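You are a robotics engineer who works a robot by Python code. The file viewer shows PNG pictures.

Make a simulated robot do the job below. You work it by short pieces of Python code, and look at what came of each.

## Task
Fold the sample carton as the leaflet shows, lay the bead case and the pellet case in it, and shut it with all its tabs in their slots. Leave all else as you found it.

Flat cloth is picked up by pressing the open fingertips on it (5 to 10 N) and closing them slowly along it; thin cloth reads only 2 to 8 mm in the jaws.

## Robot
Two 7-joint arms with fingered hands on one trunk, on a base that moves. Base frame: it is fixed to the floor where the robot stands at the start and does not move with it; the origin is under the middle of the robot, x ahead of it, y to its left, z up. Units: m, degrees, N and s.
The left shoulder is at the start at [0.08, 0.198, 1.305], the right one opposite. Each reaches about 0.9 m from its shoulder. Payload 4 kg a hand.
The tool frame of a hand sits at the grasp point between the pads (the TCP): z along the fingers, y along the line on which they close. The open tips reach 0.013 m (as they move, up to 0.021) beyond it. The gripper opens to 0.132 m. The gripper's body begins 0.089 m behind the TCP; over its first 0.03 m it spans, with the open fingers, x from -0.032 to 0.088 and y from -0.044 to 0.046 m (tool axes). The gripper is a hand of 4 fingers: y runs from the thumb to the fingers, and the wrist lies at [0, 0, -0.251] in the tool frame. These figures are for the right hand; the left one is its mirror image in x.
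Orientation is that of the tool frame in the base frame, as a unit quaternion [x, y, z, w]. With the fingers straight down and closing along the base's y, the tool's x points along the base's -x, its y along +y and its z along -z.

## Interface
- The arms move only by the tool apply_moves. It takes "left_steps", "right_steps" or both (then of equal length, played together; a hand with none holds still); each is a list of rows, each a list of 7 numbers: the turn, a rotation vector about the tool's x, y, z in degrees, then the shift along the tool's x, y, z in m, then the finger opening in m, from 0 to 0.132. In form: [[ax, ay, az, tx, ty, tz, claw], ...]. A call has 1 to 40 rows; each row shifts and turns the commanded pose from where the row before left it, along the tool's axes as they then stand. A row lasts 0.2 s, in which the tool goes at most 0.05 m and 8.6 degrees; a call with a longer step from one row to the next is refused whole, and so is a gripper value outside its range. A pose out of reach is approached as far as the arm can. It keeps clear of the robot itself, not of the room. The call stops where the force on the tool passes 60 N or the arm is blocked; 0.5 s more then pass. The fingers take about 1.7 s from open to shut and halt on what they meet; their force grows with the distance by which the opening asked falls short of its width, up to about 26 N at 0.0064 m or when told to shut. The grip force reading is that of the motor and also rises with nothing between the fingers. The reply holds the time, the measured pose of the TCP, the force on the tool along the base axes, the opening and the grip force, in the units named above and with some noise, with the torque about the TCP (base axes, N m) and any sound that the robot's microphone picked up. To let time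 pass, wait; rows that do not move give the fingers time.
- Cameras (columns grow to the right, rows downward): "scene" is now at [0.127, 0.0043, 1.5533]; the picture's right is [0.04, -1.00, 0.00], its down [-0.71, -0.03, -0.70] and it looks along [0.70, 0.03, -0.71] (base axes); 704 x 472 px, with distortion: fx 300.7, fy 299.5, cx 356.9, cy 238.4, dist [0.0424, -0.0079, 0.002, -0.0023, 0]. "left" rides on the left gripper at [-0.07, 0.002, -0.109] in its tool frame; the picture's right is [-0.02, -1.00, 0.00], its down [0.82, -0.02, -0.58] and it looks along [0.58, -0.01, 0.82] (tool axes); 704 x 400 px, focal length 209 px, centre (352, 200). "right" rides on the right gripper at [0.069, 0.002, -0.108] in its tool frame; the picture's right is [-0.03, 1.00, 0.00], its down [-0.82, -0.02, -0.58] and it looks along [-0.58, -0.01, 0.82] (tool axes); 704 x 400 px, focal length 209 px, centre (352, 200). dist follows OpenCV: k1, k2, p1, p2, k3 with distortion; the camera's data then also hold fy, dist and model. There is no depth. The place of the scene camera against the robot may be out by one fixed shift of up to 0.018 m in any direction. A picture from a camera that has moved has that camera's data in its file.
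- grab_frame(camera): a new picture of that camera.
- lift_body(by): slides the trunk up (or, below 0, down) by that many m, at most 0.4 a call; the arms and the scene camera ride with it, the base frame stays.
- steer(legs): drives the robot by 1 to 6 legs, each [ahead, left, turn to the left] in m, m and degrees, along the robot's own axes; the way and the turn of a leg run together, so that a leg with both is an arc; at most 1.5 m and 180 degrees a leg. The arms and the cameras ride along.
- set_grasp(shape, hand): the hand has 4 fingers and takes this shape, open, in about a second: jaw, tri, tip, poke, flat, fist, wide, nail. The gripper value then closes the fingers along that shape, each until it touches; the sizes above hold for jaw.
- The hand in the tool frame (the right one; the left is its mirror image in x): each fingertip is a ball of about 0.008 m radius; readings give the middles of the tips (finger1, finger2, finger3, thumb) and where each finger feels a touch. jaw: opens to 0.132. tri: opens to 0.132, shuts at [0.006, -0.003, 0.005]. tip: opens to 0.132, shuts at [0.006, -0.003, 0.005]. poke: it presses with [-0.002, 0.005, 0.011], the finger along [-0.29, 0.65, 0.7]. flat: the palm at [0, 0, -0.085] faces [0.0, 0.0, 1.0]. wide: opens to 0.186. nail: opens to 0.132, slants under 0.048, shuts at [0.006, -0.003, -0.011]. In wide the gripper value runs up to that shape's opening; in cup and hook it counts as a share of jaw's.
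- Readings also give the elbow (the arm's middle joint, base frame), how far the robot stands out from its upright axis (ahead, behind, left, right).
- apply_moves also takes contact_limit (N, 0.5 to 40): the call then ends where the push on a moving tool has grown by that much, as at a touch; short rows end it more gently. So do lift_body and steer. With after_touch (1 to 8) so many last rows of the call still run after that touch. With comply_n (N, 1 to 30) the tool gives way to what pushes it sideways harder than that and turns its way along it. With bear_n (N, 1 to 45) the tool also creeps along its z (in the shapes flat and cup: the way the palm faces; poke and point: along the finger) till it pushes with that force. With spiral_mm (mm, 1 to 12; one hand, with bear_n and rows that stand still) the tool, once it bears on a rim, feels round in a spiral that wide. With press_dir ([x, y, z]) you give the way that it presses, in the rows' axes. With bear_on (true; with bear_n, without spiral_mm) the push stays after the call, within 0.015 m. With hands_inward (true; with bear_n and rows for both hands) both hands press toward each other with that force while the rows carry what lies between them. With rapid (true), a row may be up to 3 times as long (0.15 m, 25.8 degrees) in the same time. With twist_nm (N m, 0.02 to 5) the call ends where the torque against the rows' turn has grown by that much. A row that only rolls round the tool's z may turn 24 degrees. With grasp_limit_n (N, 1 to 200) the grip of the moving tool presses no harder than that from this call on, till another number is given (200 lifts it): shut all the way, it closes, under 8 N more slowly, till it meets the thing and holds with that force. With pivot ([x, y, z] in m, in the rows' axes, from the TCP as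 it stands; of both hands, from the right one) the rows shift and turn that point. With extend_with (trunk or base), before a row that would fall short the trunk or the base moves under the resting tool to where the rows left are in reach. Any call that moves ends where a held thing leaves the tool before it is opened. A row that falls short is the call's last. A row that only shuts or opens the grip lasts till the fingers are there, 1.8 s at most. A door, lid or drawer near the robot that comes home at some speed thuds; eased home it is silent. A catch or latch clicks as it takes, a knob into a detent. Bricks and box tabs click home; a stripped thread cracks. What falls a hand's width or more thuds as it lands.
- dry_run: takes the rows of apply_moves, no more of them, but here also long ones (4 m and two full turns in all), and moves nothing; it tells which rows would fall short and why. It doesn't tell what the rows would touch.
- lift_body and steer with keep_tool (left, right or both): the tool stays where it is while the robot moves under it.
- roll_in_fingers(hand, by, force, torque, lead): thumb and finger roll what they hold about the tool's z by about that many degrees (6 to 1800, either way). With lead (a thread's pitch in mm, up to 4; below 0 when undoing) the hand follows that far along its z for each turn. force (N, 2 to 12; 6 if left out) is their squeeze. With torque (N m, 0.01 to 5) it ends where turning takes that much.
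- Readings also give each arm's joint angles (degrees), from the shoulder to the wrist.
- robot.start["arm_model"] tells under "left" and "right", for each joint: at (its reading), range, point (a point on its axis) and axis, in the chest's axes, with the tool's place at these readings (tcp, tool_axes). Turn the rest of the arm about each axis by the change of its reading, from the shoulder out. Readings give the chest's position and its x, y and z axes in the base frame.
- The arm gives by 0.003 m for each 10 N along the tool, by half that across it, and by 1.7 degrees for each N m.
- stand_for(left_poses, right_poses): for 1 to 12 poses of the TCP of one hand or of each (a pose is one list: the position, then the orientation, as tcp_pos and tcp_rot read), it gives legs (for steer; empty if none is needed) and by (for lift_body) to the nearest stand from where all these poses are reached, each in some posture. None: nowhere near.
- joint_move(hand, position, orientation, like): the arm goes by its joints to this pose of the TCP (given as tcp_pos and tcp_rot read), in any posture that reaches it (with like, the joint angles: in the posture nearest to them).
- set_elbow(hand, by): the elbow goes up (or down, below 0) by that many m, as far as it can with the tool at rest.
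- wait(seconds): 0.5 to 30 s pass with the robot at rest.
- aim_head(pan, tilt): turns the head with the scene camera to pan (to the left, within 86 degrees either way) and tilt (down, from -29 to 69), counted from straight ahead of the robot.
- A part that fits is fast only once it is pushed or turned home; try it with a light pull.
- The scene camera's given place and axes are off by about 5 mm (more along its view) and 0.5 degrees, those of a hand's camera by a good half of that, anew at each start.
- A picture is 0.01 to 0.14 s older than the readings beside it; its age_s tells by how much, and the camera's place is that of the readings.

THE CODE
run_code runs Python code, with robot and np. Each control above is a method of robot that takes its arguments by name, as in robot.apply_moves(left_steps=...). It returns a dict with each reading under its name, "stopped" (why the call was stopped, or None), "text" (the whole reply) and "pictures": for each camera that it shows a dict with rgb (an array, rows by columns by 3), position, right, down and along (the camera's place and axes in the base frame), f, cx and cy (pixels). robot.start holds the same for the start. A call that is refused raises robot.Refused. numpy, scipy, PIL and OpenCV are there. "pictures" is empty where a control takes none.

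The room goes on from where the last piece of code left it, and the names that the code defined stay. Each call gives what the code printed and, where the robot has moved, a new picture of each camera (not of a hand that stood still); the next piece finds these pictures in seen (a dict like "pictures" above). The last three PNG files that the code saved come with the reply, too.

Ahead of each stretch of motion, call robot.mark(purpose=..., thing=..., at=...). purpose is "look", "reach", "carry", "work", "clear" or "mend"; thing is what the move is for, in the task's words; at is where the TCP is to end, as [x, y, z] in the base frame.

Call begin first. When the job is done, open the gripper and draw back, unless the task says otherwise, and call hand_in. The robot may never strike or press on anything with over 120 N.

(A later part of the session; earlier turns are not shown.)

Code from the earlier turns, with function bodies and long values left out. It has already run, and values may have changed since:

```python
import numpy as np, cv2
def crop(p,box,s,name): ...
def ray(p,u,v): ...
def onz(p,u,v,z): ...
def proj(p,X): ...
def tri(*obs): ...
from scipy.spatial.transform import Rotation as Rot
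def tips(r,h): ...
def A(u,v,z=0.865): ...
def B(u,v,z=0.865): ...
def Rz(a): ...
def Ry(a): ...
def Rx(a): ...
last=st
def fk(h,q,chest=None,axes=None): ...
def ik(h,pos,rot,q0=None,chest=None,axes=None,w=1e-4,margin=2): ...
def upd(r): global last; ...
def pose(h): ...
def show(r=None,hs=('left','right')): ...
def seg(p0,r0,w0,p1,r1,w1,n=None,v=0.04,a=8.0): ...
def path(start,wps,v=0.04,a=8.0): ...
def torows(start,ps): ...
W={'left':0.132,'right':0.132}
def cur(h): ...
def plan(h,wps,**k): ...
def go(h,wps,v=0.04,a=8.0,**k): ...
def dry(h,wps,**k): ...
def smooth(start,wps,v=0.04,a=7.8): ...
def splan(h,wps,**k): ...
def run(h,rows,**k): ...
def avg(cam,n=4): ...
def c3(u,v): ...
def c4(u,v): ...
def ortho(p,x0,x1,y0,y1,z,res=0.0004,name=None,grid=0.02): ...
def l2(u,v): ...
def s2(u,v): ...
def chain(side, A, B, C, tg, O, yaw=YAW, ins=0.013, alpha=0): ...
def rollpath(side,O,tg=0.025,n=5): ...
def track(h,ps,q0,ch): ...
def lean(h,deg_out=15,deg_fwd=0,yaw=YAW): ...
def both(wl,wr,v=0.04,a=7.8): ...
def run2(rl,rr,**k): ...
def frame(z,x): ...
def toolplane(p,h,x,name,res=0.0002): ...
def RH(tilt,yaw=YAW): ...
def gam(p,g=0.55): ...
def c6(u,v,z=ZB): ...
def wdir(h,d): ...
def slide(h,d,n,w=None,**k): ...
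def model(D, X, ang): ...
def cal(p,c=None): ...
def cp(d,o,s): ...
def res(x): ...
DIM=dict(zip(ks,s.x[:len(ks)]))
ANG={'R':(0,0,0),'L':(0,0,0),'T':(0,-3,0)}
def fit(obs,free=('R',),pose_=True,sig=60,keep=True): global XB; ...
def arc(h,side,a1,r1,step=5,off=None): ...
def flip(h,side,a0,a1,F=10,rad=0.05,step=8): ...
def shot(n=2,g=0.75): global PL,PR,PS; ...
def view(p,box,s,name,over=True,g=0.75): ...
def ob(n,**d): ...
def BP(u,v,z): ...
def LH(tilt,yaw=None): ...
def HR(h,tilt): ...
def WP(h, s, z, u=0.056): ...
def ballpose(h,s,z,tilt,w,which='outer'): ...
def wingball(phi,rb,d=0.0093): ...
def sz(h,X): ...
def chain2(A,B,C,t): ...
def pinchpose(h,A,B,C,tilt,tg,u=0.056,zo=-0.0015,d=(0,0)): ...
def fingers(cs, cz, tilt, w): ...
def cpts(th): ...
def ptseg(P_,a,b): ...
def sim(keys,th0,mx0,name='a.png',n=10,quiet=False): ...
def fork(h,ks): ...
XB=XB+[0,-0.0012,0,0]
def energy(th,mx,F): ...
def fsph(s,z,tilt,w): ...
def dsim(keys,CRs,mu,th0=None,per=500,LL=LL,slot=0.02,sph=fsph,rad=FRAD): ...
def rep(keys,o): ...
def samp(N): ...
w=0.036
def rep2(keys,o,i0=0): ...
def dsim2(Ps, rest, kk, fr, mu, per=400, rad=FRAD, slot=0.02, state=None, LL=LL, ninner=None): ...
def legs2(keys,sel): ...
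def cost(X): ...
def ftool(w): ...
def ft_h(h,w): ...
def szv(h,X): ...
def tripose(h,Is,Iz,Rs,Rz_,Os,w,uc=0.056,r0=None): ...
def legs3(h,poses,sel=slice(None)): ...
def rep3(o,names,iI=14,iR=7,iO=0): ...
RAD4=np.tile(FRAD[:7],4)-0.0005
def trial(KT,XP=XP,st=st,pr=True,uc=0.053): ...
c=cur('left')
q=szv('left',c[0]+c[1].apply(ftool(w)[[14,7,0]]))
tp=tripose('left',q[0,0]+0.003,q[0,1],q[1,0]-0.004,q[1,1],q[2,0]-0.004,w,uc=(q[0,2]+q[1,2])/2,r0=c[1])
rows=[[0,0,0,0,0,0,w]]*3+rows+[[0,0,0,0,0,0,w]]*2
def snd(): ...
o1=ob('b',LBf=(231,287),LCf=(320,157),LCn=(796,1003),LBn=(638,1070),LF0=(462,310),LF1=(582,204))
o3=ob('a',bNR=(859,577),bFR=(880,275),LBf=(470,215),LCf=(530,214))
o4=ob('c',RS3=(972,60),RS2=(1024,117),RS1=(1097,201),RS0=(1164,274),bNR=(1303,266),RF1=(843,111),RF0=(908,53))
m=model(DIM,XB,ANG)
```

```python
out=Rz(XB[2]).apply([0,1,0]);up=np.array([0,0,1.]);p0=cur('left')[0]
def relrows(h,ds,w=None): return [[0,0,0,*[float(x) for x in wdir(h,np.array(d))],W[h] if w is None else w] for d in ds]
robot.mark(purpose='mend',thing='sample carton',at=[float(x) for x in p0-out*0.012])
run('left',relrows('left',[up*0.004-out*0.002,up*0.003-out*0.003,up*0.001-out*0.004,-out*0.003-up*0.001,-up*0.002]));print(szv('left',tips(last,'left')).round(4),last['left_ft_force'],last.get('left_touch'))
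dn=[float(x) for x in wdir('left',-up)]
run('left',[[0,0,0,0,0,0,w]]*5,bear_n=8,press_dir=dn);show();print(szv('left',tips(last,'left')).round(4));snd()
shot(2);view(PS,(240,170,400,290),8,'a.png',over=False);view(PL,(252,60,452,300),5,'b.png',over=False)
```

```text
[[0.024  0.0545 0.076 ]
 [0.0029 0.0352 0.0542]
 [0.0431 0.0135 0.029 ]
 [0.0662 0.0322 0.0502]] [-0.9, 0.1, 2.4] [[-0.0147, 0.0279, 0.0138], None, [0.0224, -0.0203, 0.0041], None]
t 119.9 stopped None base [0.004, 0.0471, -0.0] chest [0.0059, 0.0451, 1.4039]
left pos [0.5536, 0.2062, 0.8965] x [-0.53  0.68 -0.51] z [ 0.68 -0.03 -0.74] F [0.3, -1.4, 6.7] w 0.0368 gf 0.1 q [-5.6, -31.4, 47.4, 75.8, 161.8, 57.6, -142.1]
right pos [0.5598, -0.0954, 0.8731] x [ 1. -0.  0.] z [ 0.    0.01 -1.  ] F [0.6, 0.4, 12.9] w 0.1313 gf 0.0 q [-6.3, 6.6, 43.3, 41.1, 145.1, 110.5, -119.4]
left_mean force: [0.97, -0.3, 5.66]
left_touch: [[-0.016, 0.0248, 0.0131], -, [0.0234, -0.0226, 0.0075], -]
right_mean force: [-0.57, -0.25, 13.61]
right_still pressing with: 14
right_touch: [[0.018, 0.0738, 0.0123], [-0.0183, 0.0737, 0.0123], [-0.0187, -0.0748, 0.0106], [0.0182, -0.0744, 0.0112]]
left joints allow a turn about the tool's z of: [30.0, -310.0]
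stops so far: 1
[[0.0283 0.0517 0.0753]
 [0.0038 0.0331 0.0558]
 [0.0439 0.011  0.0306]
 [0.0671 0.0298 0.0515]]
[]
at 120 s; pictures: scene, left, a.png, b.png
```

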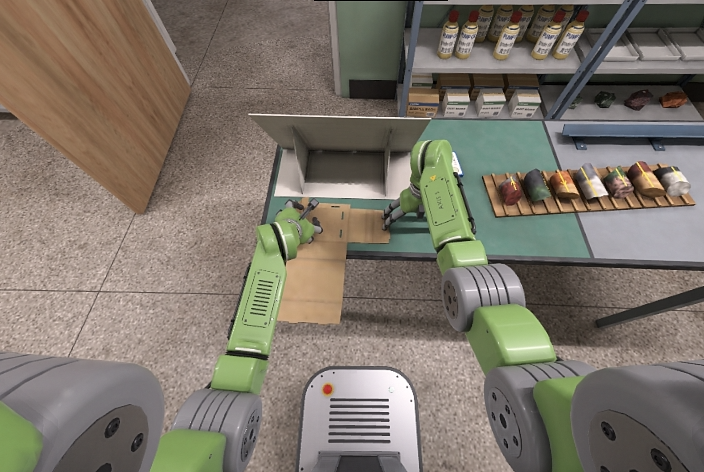

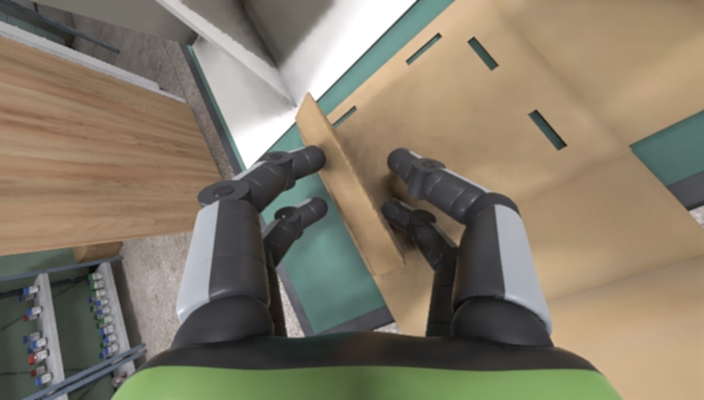

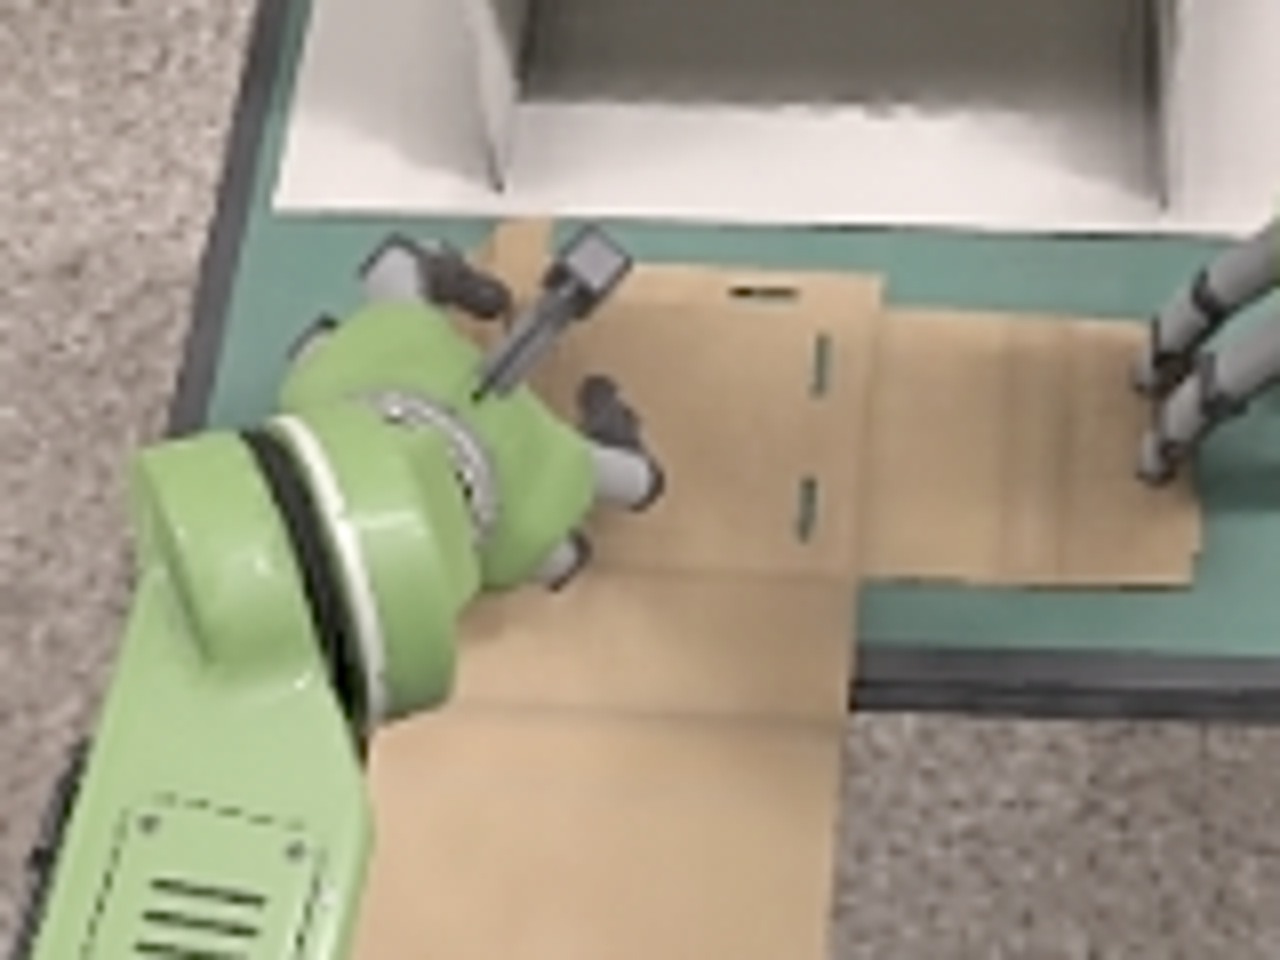

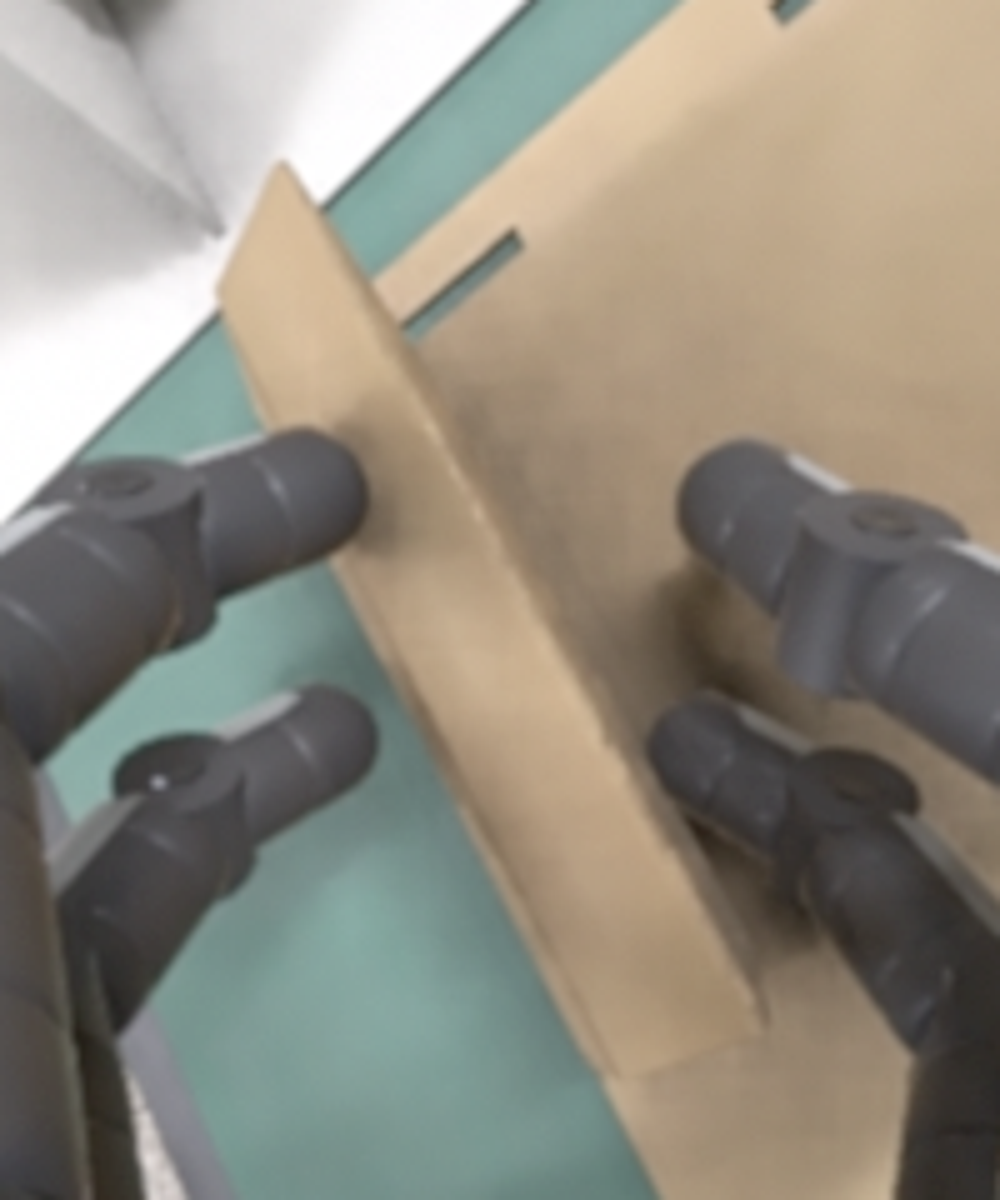

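```python
p0=cur('left')[0]
robot.mark(purpose='mend',thing='sample carton',at=[float(x) for x in p0+up*0.011])
run('left',relrows('left',[up*0.004,up*0.004,up*0.003+out*0.001,up*0.002]));show();print(szv('left',tips(last,'left')).round(4))
shot(2);view(PS,(240,170,400,290),8,'a.png',over=False);view(PL,(252,60,452,300),5,'b.png',over=False)
```

```text
t 121.2 stopped None base [0.004, 0.0471, -0.0] chest [0.0066, 0.0456, 1.4038]
left pos [0.5528, 0.2081, 0.9057] x [-0.53  0.67 -0.51] z [ 0.67 -0.03 -0.74] F [-0.3, -1.1, 0.6] w 0.0352 gf 0.0 q [-5.3, -32.3, 48.8, 76.9, 161.4, 60.2, -143.2]
right pos [0.5599, -0.0951, 0.873] x [1. 0. 0.] z [ 0.    0.01 -1.  ] F [-1.2, -0.1, 12.9] w 0.1313 gf 0.0 q [-6.3, 6.6, 43.3, 41.1, 145.0, 110.7, -119.5]
left_touch: [[-0.0147, 0.0228, 0.0137], -, [0.0224, -0.0213, 0.0048], -]
right_still pressing with: 14
right_touch: [[0.0173, 0.074, 0.0119], [-0.0175, 0.0735, 0.0126], [-0.0182, -0.0763, 0.0106], [0.0183, -0.0736, 0.0107]]
left joints allow a turn about the tool's z of: [30.0, -310.0]
stops so far: 1
[[0.0265 0.0589 0.0749]
 [0.002  0.042  0.0548]
 [0.0429 0.0189 0.0297]
 [0.0653 0.0392 0.0506]]
at 121 s; pictures: scene, left, a.png, b.png
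```

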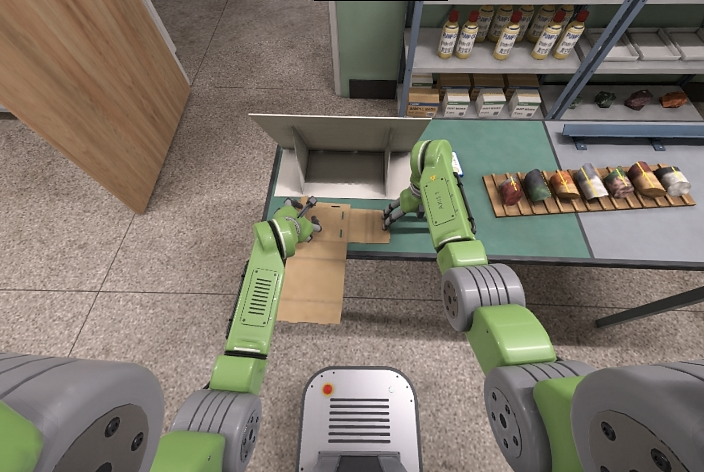

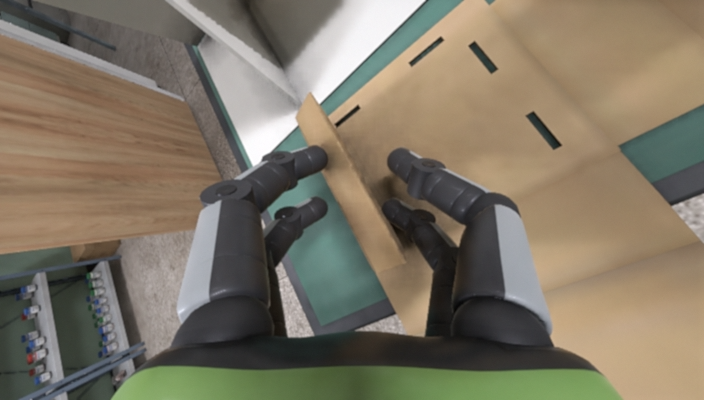

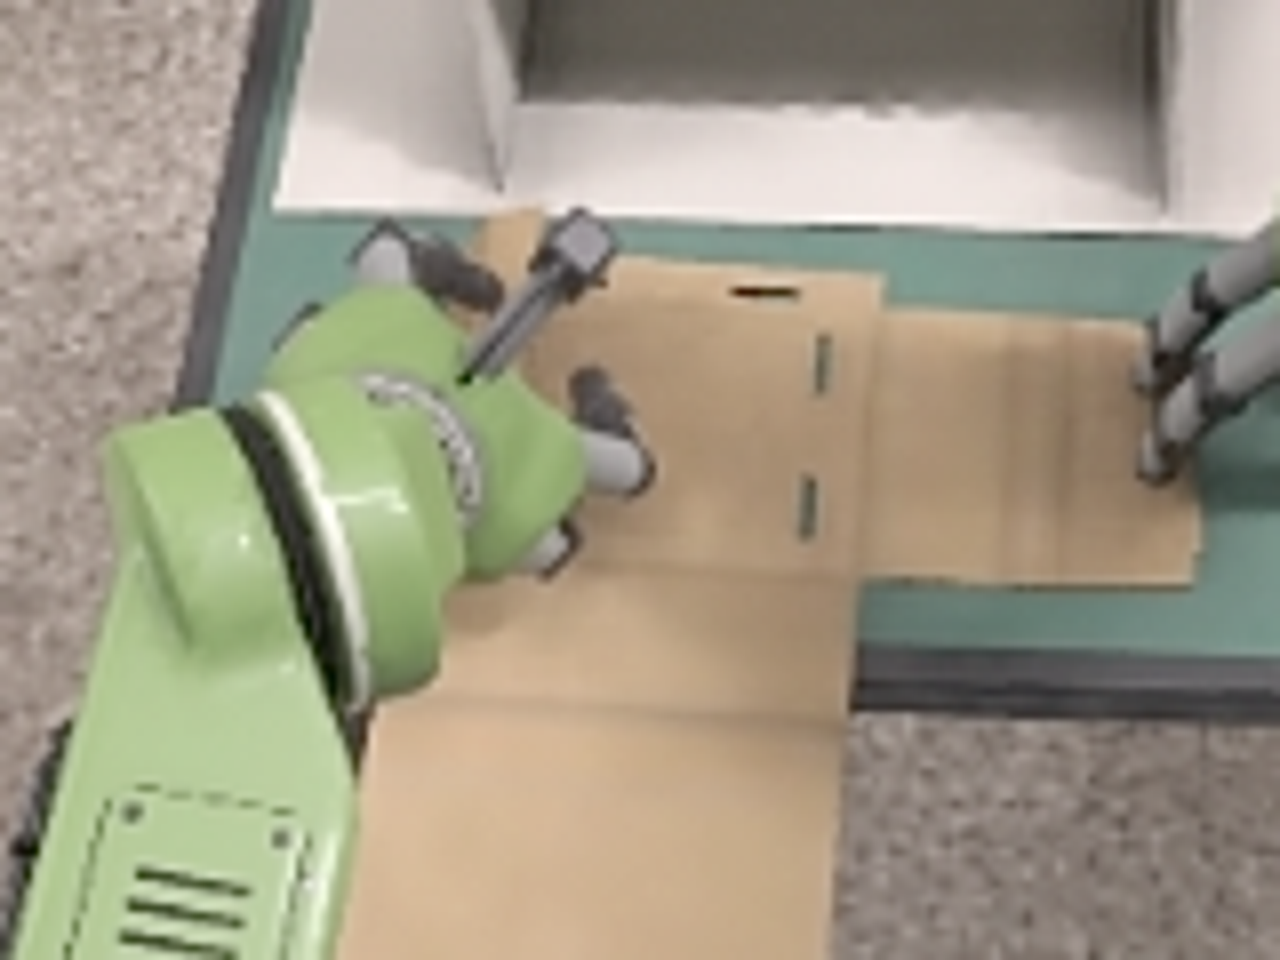

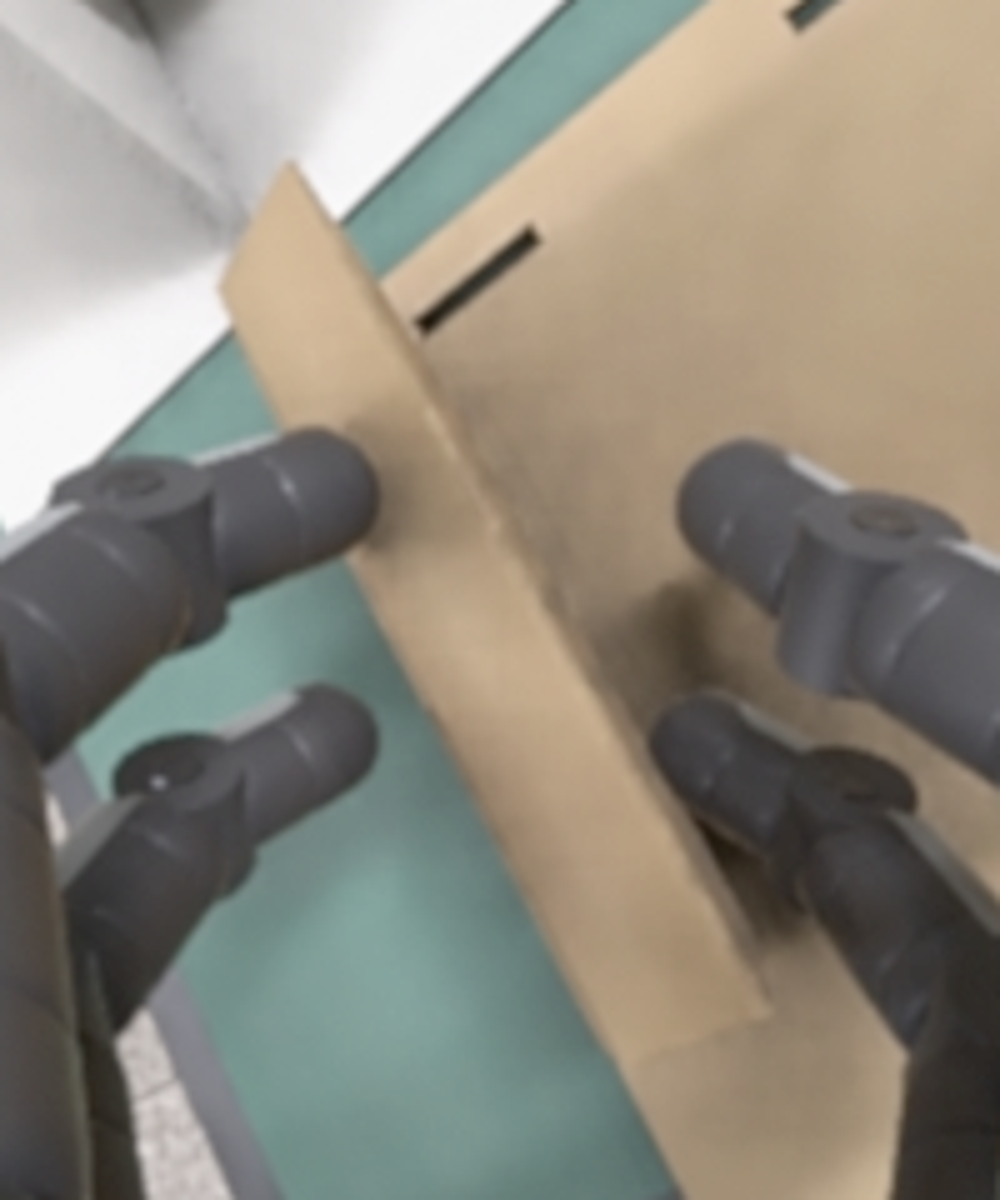

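```python
XB[:3]=[0.4979,0.0850,-2.8]
c=cur('left');q=szv('left',c[0]+c[1].apply(ftool(w)[[14,7,0]]));print(q.round(4))
def trial2(KT,th0,XP=XP,pr=True,uc=0.053,start=None,h='left',rest=[44,21.5,57]):
    PP=[start]
    for k in KT: PP.append(tripose(h,*k,w,uc=uc,r0=PP[-1][1]))
    if pr:
        for p in PP: print(p[0].round(3),'wrist',(p[0]+p[1].apply([0,0,-0.251])).round(3),szv(h,p[0]+p[1].apply(ft_h(h,w)[[7,0,14,21]])).round(3).tolist())
    st=(np.tile(np.radians(th0),(len(XP),1)),XP[:,3:6]*0.5)
    o=dsim2(legs3(h,PP),rest,XP[:,:3],XP[:,3:6],XP[:,6],rad=RAD4,state=st);rep3(o,KT);return PP
s0=(c[0]-up*0.003,c[1],w)
KT=[(0.044,0.0125,0.030,0.064,0.004),(0.045,0.013,0.037,0.063,0.009),(0.045,0.014,0.040,0.058,0.011),(0.045,0.012,0.040,0.054,0.011),(0.040,0.012,0.033,0.054,0.004),(0.034,0.012,0.025,0.054,-0.003),(0.029,0.012,0.018,0.054,-0.009)]
PP=trial2(KT,[118,50,112],start=s0)
print(robot.dry_run(left_steps=splan('left',PP[1:],v=0.01,a=5))['text'])
```

```text
[[0.0407 0.02   0.0295]
 [0.0244 0.0609 0.0749]
 [0.0011 0.0426 0.0545]]
bad 0.044 0.0125 0.03 0.064 [-0.5  0.  -0.6 -0.   1.1  0.  -0.  -0.   0. ]
bad 0.045 0.013 0.037 0.063 [-0.3 -0.  -0.5  0.   0.8 -0.   0.   0.   0. ]
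bad 0.045 0.014 0.04 0.058 [-0.3 -0.  -0.5  0.   0.7 -0.   0.   0.   0. ]
bad 0.045 0.012 0.04 0.054 [-0.3 -0.  -0.5  0.   0.7 -0.   0.   0.  -0. ]
bad 0.04 0.012 0.033 0.054 [-0.5 -0.  -0.8  0.   1.2 -0.  -0.  -0.  -0. ]
bad 0.034 0.012 0.025 0.054 [-0.4 -0.  -0.6  0.   1.1 -0.  -0.  -0.  -0. ]
bad 0.029 0.012 0.018 0.054 [-0.4 -0.  -0.6  0.   0.9 -0.  -0.  -0.  -0. ]
[0.553 0.208 0.903] wrist [0.385 0.216 1.089] [[0.024, 0.058, 0.075], [0.001, 0.04, 0.054], [0.041, 0.017, 0.029], [0.064, 0.035, 0.05]]
[0.553 0.204 0.902] wrist [0.343 0.214 1.04 ] [[0.029, 0.064, 0.07], [0.005, 0.042, 0.055], [0.044, 0.013, 0.036], [0.068, 0.035, 0.051]]
[0.553 0.2   0.903] wrist [0.353 0.21  1.054] [[0.037, 0.063, 0.072], [0.01, 0.044, 0.057], [0.045, 0.013, 0.034], [0.071, 0.032, 0.049]]
[0.553 0.199 0.901] wrist [0.378 0.207 1.081] [[0.04, 0.058, 0.076], [0.012, 0.042, 0.059], [0.045, 0.014, 0.03], [0.073, 0.03, 0.047]]
[0.553 0.198 0.898] wrist [0.386 0.207 1.085] [[0.04, 0.054, 0.076], [0.012, 0.039, 0.059], [0.045, 0.012, 0.03], [0.073, 0.027, 0.047]]
[0.553 0.205 0.898] wrist [0.386 0.213 1.085] [[0.032, 0.054, 0.076], [0.005, 0.038, 0.059], [0.04, 0.012, 0.03], [0.067, 0.028, 0.047]]
[0.554 0.212 0.898] wrist [0.386 0.22  1.084] [[0.024, 0.054, 0.076], [-0.002, 0.037, 0.058], [0.034, 0.012, 0.03], [0.06, 0.029, 0.048]]
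[0.554 0.218 0.898] wrist [0.385 0.226 1.083] [[0.017, 0.054, 0.076], [-0.008, 0.037, 0.057], [0.029, 0.012, 0.03], [0.054, 0.029, 0.049]]
(0.044, 0.0125, 0.03, 0.064, 0.004) A 109..109 B  41.. 53 C 108..118 t  40.. 44 tip  35.. 35   3..  7 FI   1..  2 FR   0..  0 FO   0..  1 oth   0..  0
(0.045, 0.013, 0.037, 0.063, 0.009) A 113..113 B  40.. 51 C 109..118 t  37.. 40 tip  36.. 36   1..  4 FI   1..  3 FR   0..  0 FO   2..  3 oth   0..  0
(0.045, 0.014, 0.04, 0.058, 0.011) A 115..118 B  43.. 49 C 111..118 t  35.. 35 tip  34.. 36   0..  1 FI   2..  4 FR   2..  3 FO   0..  4 oth   0..  0
(0.045, 0.012, 0.04, 0.054, 0.011) A 118..121 B  43.. 50 C 111..119 t  34.. 34 tip  34.. 35  -2.. -1 FI   2..  5 FR   5..  8 FO   0..  3 oth   0..  0
(0.04, 0.012, 0.033, 0.054, 0.004) A 113..118 B  48.. 59 C 110..122 t  35.. 35 tip  27.. 29  -0..  1 FI   2..  3 FR   2..  6 FO   0..  0 oth   0..  0
(0.034, 0.012, 0.025, 0.054, -0.003) A 103..113 B  55.. 74 C 102..123 t  35.. 37 tip  21.. 24  -0..  3 FI   2..  3 FR   4..  9 FO   0..  0 oth   0..  1
(0.029, 0.012, 0.018, 0.054, -0.009) A  95..107 B  65.. 86 C  95..120 t  36.. 37 tip  16.. 19  -1..  4 FI   1..  2 FR   8.. 10 FO   0..  0 oth   0..  3
every row is in reach
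left fingertips at the last pose, as now bent (base frame): [[0.58, 0.221, 0.915], [0.564, 0.248, 0.898], [0.535, 0.212, 0.873], [0.552, 0.185, 0.891]]
at 121 s; pictures: scene
```

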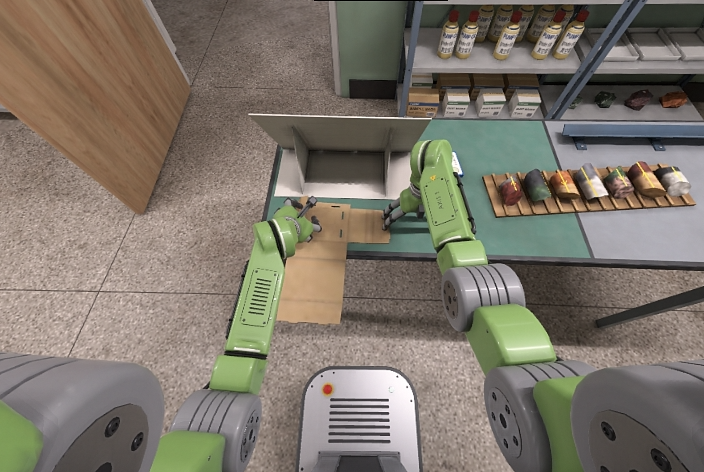

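```python
KT=[(0.044,0.0135,0.030,0.064,0.0055),(0.044,0.0135,0.038,0.063,0.0105),(0.043,0.0145,0.0415,0.058,0.012)]
PP=trial2(KT,[118,50,112],start=s0)
robot.mark(purpose='mend',thing='sample carton',at=[float(x) for x in PP[-1][0]])
rows=splan('left',PP[1:],v=0.005,a=4);print(len(rows))
run('left',rows,contact_limit=8);show();print(szv('left',tips(last,'left')).round(4))
shot(2);view(PS,(240,170,400,290),8,'a.png',over=False);view(PL,(252,60,452,300),5,'b.png',over=False)
```

```text
[0.553 0.208 0.903] wrist [0.385 0.216 1.089] [[0.024, 0.058, 0.075], [0.001, 0.04, 0.054], [0.041, 0.017, 0.029], [0.064, 0.035, 0.05]]
[0.553 0.204 0.903] wrist [0.347 0.214 1.047] [[0.03, 0.064, 0.071], [0.006, 0.042, 0.055], [0.044, 0.014, 0.035], [0.068, 0.035, 0.051]]
[0.553 0.199 0.903] wrist [0.356 0.2   1.059] [[0.038, 0.063, 0.072], [0.01, 0.045, 0.057], [0.044, 0.013, 0.034], [0.072, 0.031, 0.049]]
[0.553 0.199 0.901] wrist [0.381 0.207 1.084] [[0.041, 0.058, 0.076], [0.012, 0.043, 0.061], [0.043, 0.014, 0.03], [0.072, 0.029, 0.045]]
(0.044, 0.0135, 0.03, 0.064, 0.0055) A 109..110 B  41.. 52 C 108..118 t  39.. 43 tip  35.. 36   3..  7 FI   1..  2 FR   0..  0 FO   0..  1 oth   0..  0
(0.044, 0.0135, 0.038, 0.063, 0.0105) A 113..113 B  41.. 52 C 109..118 t  36.. 40 tip  35.. 35   1..  4 FI   2..  3 FR   0..  0 FO   2..  4 oth   0..  0
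(0.043, 0.0145, 0.0415, 0.058, 0.012) A 116..117 B  45.. 49 C 114..119 t  34.. 34 tip  32.. 33   0..  1 FI   2..  4 FR   1..  3 FO   1..  4 oth   0..  0
8
t 123.5 stopped None base [0.004, 0.0471, -0.0] chest [0.0063, 0.0455, 1.3998]
left pos [0.5527, 0.1979, 0.9023] x [-0.39  0.83 -0.41] z [ 0.69 -0.03 -0.72] F [-0.1, 1.4, 2.1] w 0.0372 gf 0.1 q [-7.1, -32.2, 47.2, 77.8, 160.8, 57.4, -153.5]
right pos [0.56, -0.0951, 0.8733] x [ 1. -0.  0.] z [ 0.    0.02 -1.  ] F [-0.1, -0.6, 13.8] w 0.1319 gf 0.1 q [-6.3, 5.9, 45.4, 39.6, 145.2, 110.4, -119.4]
left_touch: [[-0.0137, 0.0277, 0.0137], [0.0147, 0.0209, 0.007], [0.0225, -0.0228, 0.0046], -]
right_still pressing with: 14
right_touch: [[0.0179, 0.0738, 0.0121], [-0.0181, 0.0742, 0.0124], [-0.0178, -0.0742, 0.0106], [0.0182, -0.0755, 0.0112]]
left joints allow a turn about the tool's z of: [20.0, -320.0]
stops so far: 1
[[0.0408 0.0592 0.0771]
 [0.0128 0.0442 0.0598]
 [0.0449 0.014  0.0299]
 [0.0734 0.0308 0.0458]]
at 124 s; pictures: scene, left, a.png, b.png
```

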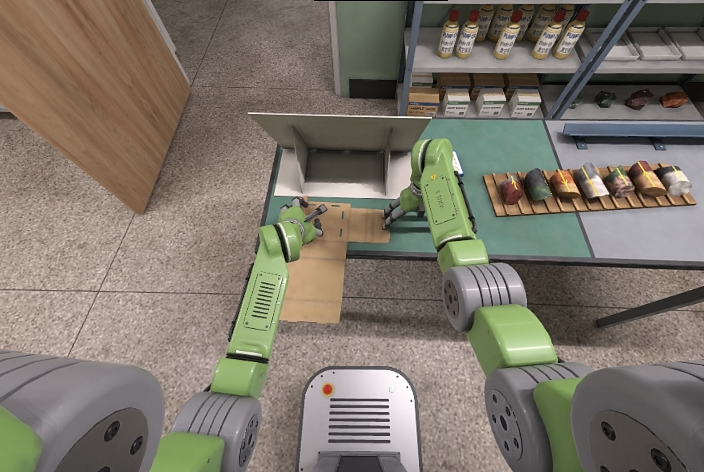

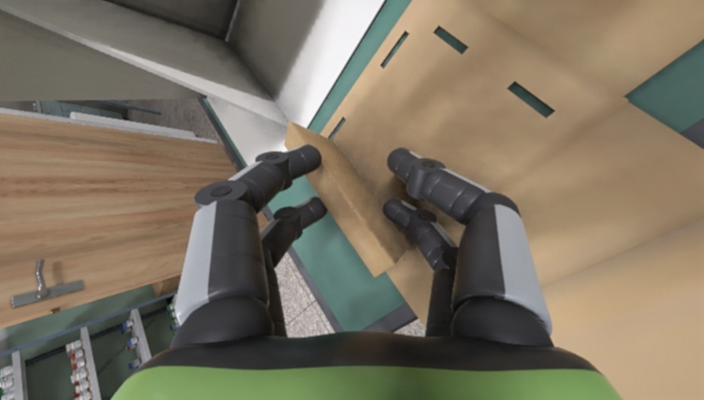

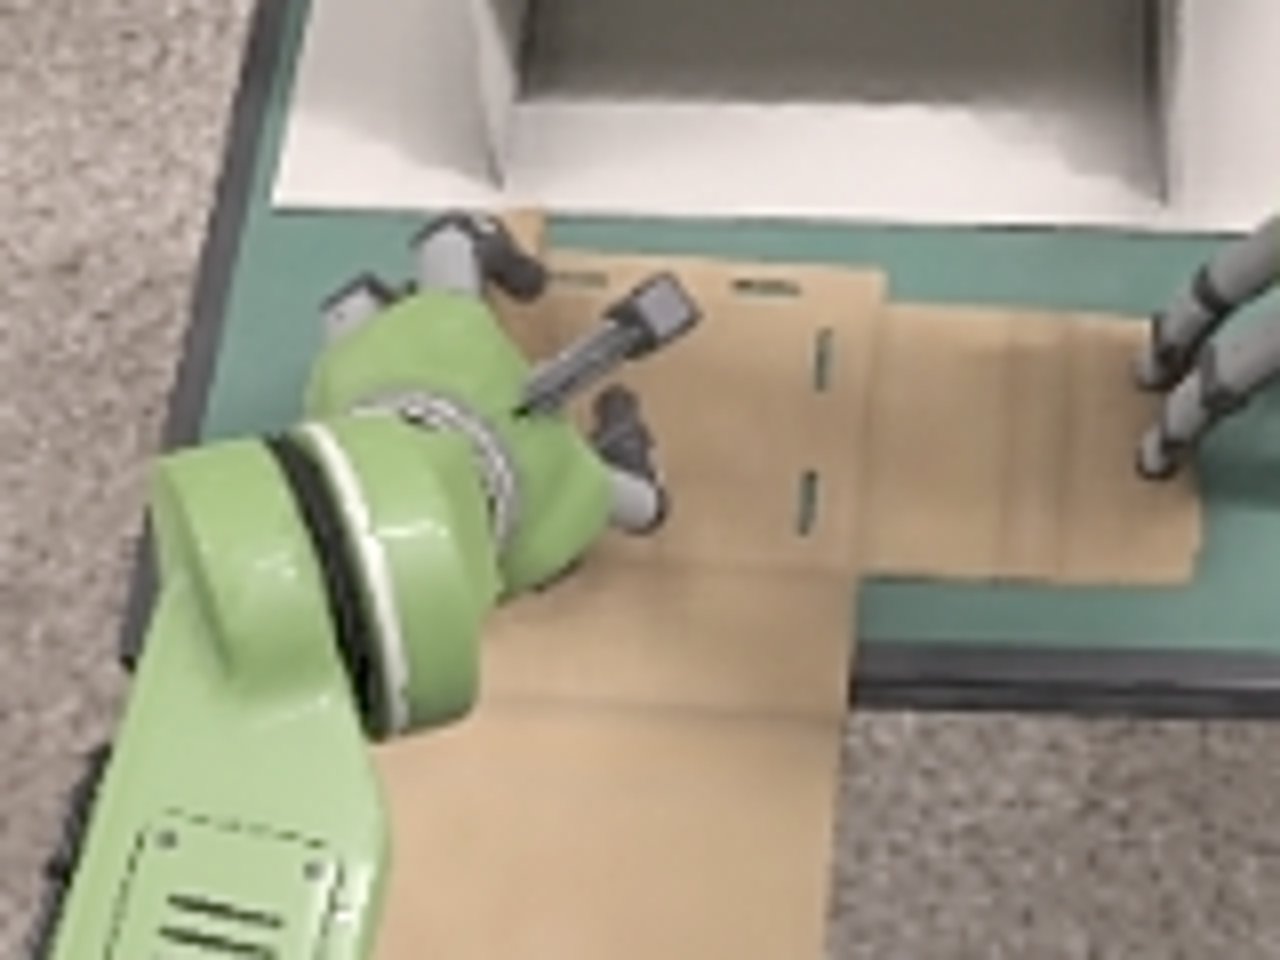

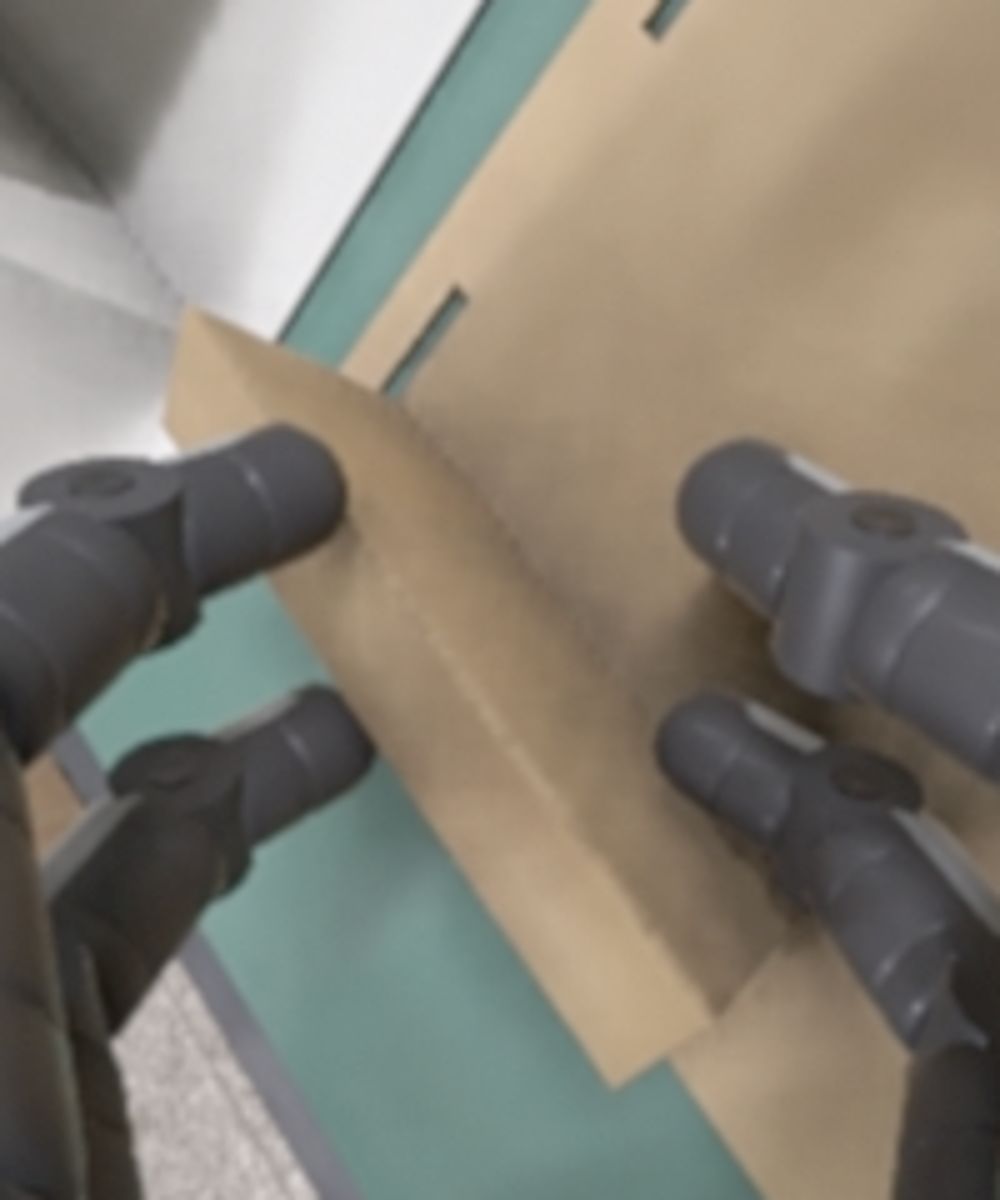

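```python
c=cur('left');Rb=c[0]+c[1].apply(ftool(w)[7]);U=Rz(XB[2]).apply([1,0,0])
def piv(c,P,ang,d): 
    q=Rot.from_rotvec(U*np.radians(ang));return (P+q.apply(c[0]-P)+d,q*c[1],c[2])
tp=piv(c,Rb,-8,out*0.0195);print(szv('left',tp[0]+tp[1].apply(ftool(w)[[7,0,14]])).round(4))
tp=(tp[0],tp[1],w)
rows=splan('left',[tp],v=0.0016,a=1.2);rows=[[0,0,0,0,0,0,w]]*3+rows;print(len(rows))
robot.mark(purpose='work',thing='sample carton',at=[float(x) for x in tp[0]])
run('left',rows,bear_n=10,press_dir=[float(x) for x in wdir('left',-up)]);show();print(szv('left',tips(last,'left')).round(4));snd()
shot(2);view(PS,(240,170,400,290),8,'a.png',over=False);view(PL,(252,60,452,300),5,'b.png',over=False)
```

```text
[[ 0.0224  0.059   0.0755]
 [-0.0043  0.0404  0.0602]
 [ 0.0302  0.016   0.0298]]
14
t 125.9 stopped None base [0.004, 0.0471, -0.0] chest [0.0047, 0.0448, 1.3993]
left pos [0.5559, 0.2029, 0.903] x [-0.38  0.8  -0.46] z [ 0.7  -0.07 -0.71] F [1.0, -3.1, 12.3] w 0.0363 gf 0.2 q [-4.1, -21.5, 25.9, 92.4, 165.2, 60.9, -158.1]
right pos [0.5597, -0.0953, 0.8732] x [ 1. -0.  0.] z [ 0.    0.02 -1.  ] F [0.5, 0.3, 14.7] w 0.132 gf 0.1 q [-6.4, 5.9, 45.3, 39.7, 145.2, 110.2, -119.2]
left_touch: [[-0.0135, 0.0259, 0.0141], -, [0.0234, -0.0181, 0.0028], -]
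left hand out of reach, approached as far as the arm can: row 9 (row 9: joint 5 at its end (1 is at the shoulder); short by 0.001 m and 1.0 degrees)
right_still pressing with: 14
right_touch: [[0.0177, 0.0738, 0.0123], [-0.0176, 0.0742, 0.0123], [-0.0188, -0.0757, 0.011], [0.0178, -0.0736, 0.0116]]
left joints allow a turn about the tool's z of: [10.0, -330.0]
stops so far: 1
[[0.0367 0.0601 0.0781]
 [0.0075 0.0435 0.0628]
 [0.0385 0.017  0.0348]
 [0.0688 0.033  0.0488]]
[]
at 126 s; pictures: scene, left, a.png, b.png
```

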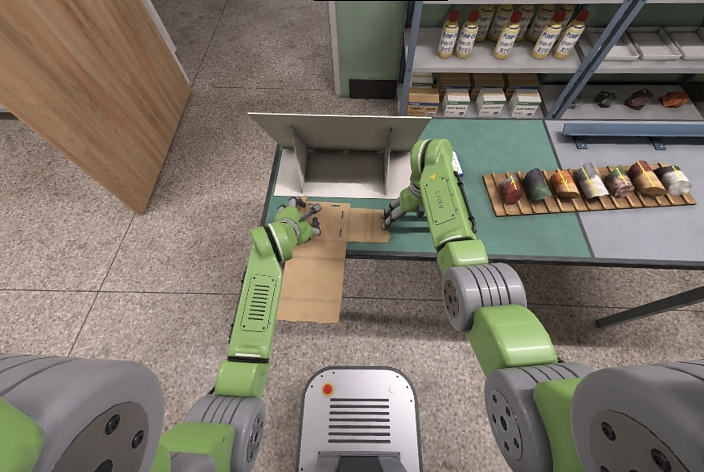

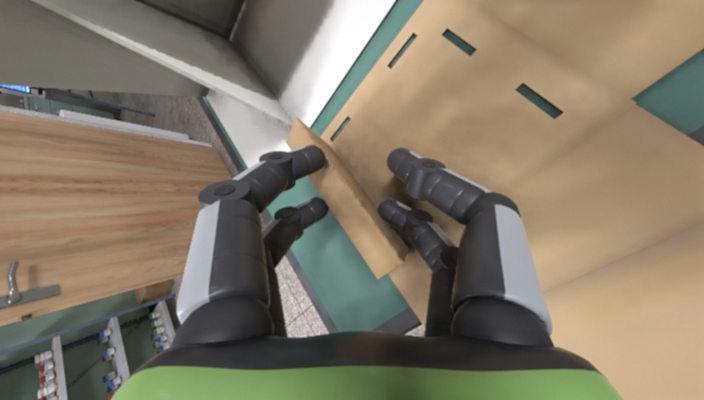

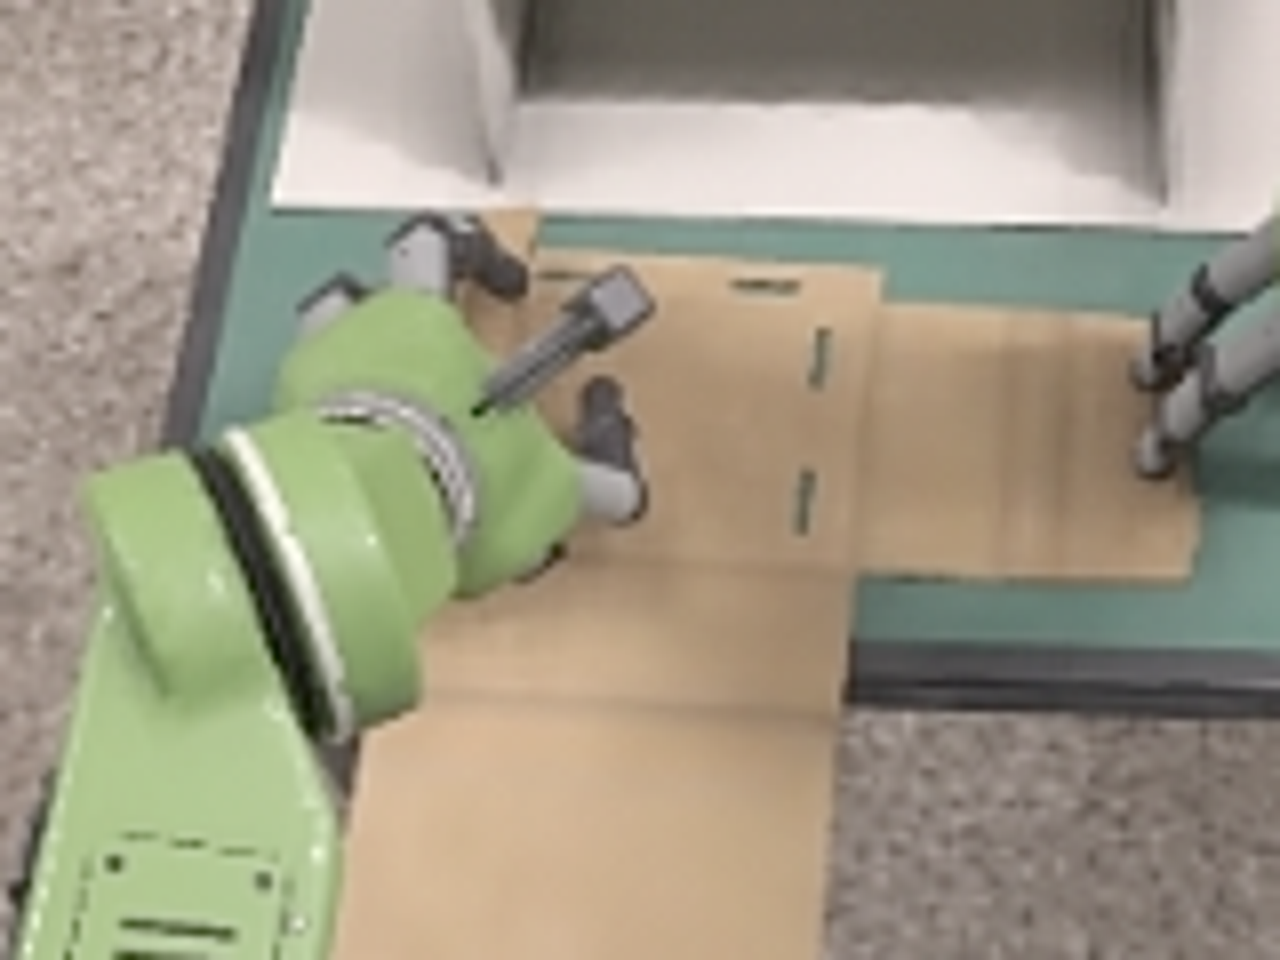

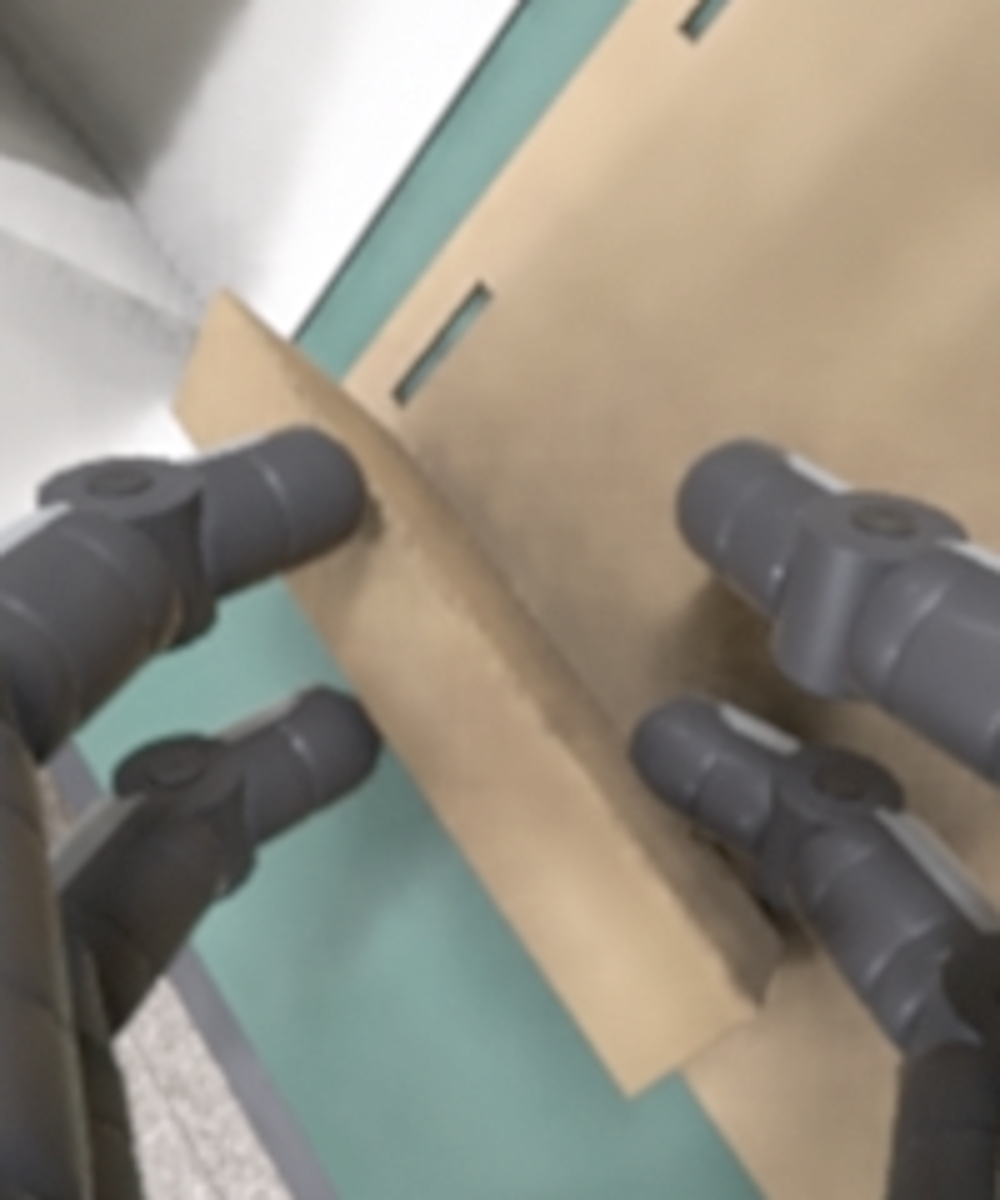

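```python
c=cur('left');Rb=tips(last,'left')[0]
q=Rz(8);tp=(Rb+q.apply(c[0]-Rb)+out*0.0145,q*c[1],w)
print(szv('left',tp[0]+tp[1].apply(np.array(last['left_fingertips']))).round(4))
rows=splan('left',[tp],v=0.0013,a=1.0);print(len(rows))
d=robot.dry_run(left_steps=rows)['text'];print(d[:200])
if d.startswith('every'):
    robot.mark(purpose='work',thing='sample carton',at=[float(x) for x in tp[0]])
    run('left',rows,bear_n=10,press_dir=[float(x) for x in wdir('left',-up)]);show();print(szv('left',tips(last,'left')).round(4));snd()
    shot(2);view(PS,(240,170,400,290),8,'a.png',over=False);view(PL,(252,60,452,300),5,'b.png',over=False)
```

```text
[[ 0.0222  0.0601  0.0781]
 [-0.0046  0.0435  0.0589]
 [ 0.03    0.017   0.0354]
 [ 0.058   0.033   0.0536]]
9
every row is in reach
left fingertips at the last pose, as now bent (base frame): [[0.58, 0.221, 0.912], [0.562, 0.247, 0.895], [0.536, 0.214, 0.869], [0.553, 0.185, 0.885]]
t 126.6 stopped None base [0.004, 0.0471, -0.0] chest [0.0046, 0.0451, 1.3992]
left pos [0.5559, 0.2034, 0.903] x [-0.38  0.81 -0.46] z [ 0.7  -0.07 -0.71] F [1.7, -3.3, 11.9] w 0.0367 gf 0.0 q [-4.1, -21.4, 25.7, 92.6, 165.2, 61.0, -158.3]
right pos [0.5596, -0.0952, 0.8728] x [ 1. -0.  0.] z [ 0.    0.01 -1.  ] F [0.6, 1.2, 13.8] w 0.1307 gf 0.2 q [-6.4, 5.9, 45.2, 39.7, 145.2, 110.2, -119.1]
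left_touch: [[-0.0141, 0.026, 0.0137], -, [0.0235, -0.0198, 0.0037], -]
left hand out of reach, approached as far as the arm can: row 1 (row 1: joint 5 at its end (1 is at the shoulder); short by 0.001 m and 1.0 degrees)
right_still pressing with: 14
right_touch: [[0.0181, 0.0735, 0.0123], [-0.018, 0.0744, 0.0121], [-0.0191, -0.0766, 0.0117], [0.0185, -0.0758, 0.0109]]
left joints allow a turn about the tool's z of: [10.0, -330.0]
stops so far: 1
[[0.0362 0.0601 0.0781]
 [0.007  0.0436 0.0627]
 [0.0387 0.0157 0.0335]
 [0.0682 0.033  0.0488]]
[]
at 127 s; pictures: scene, a.png, b.png
```

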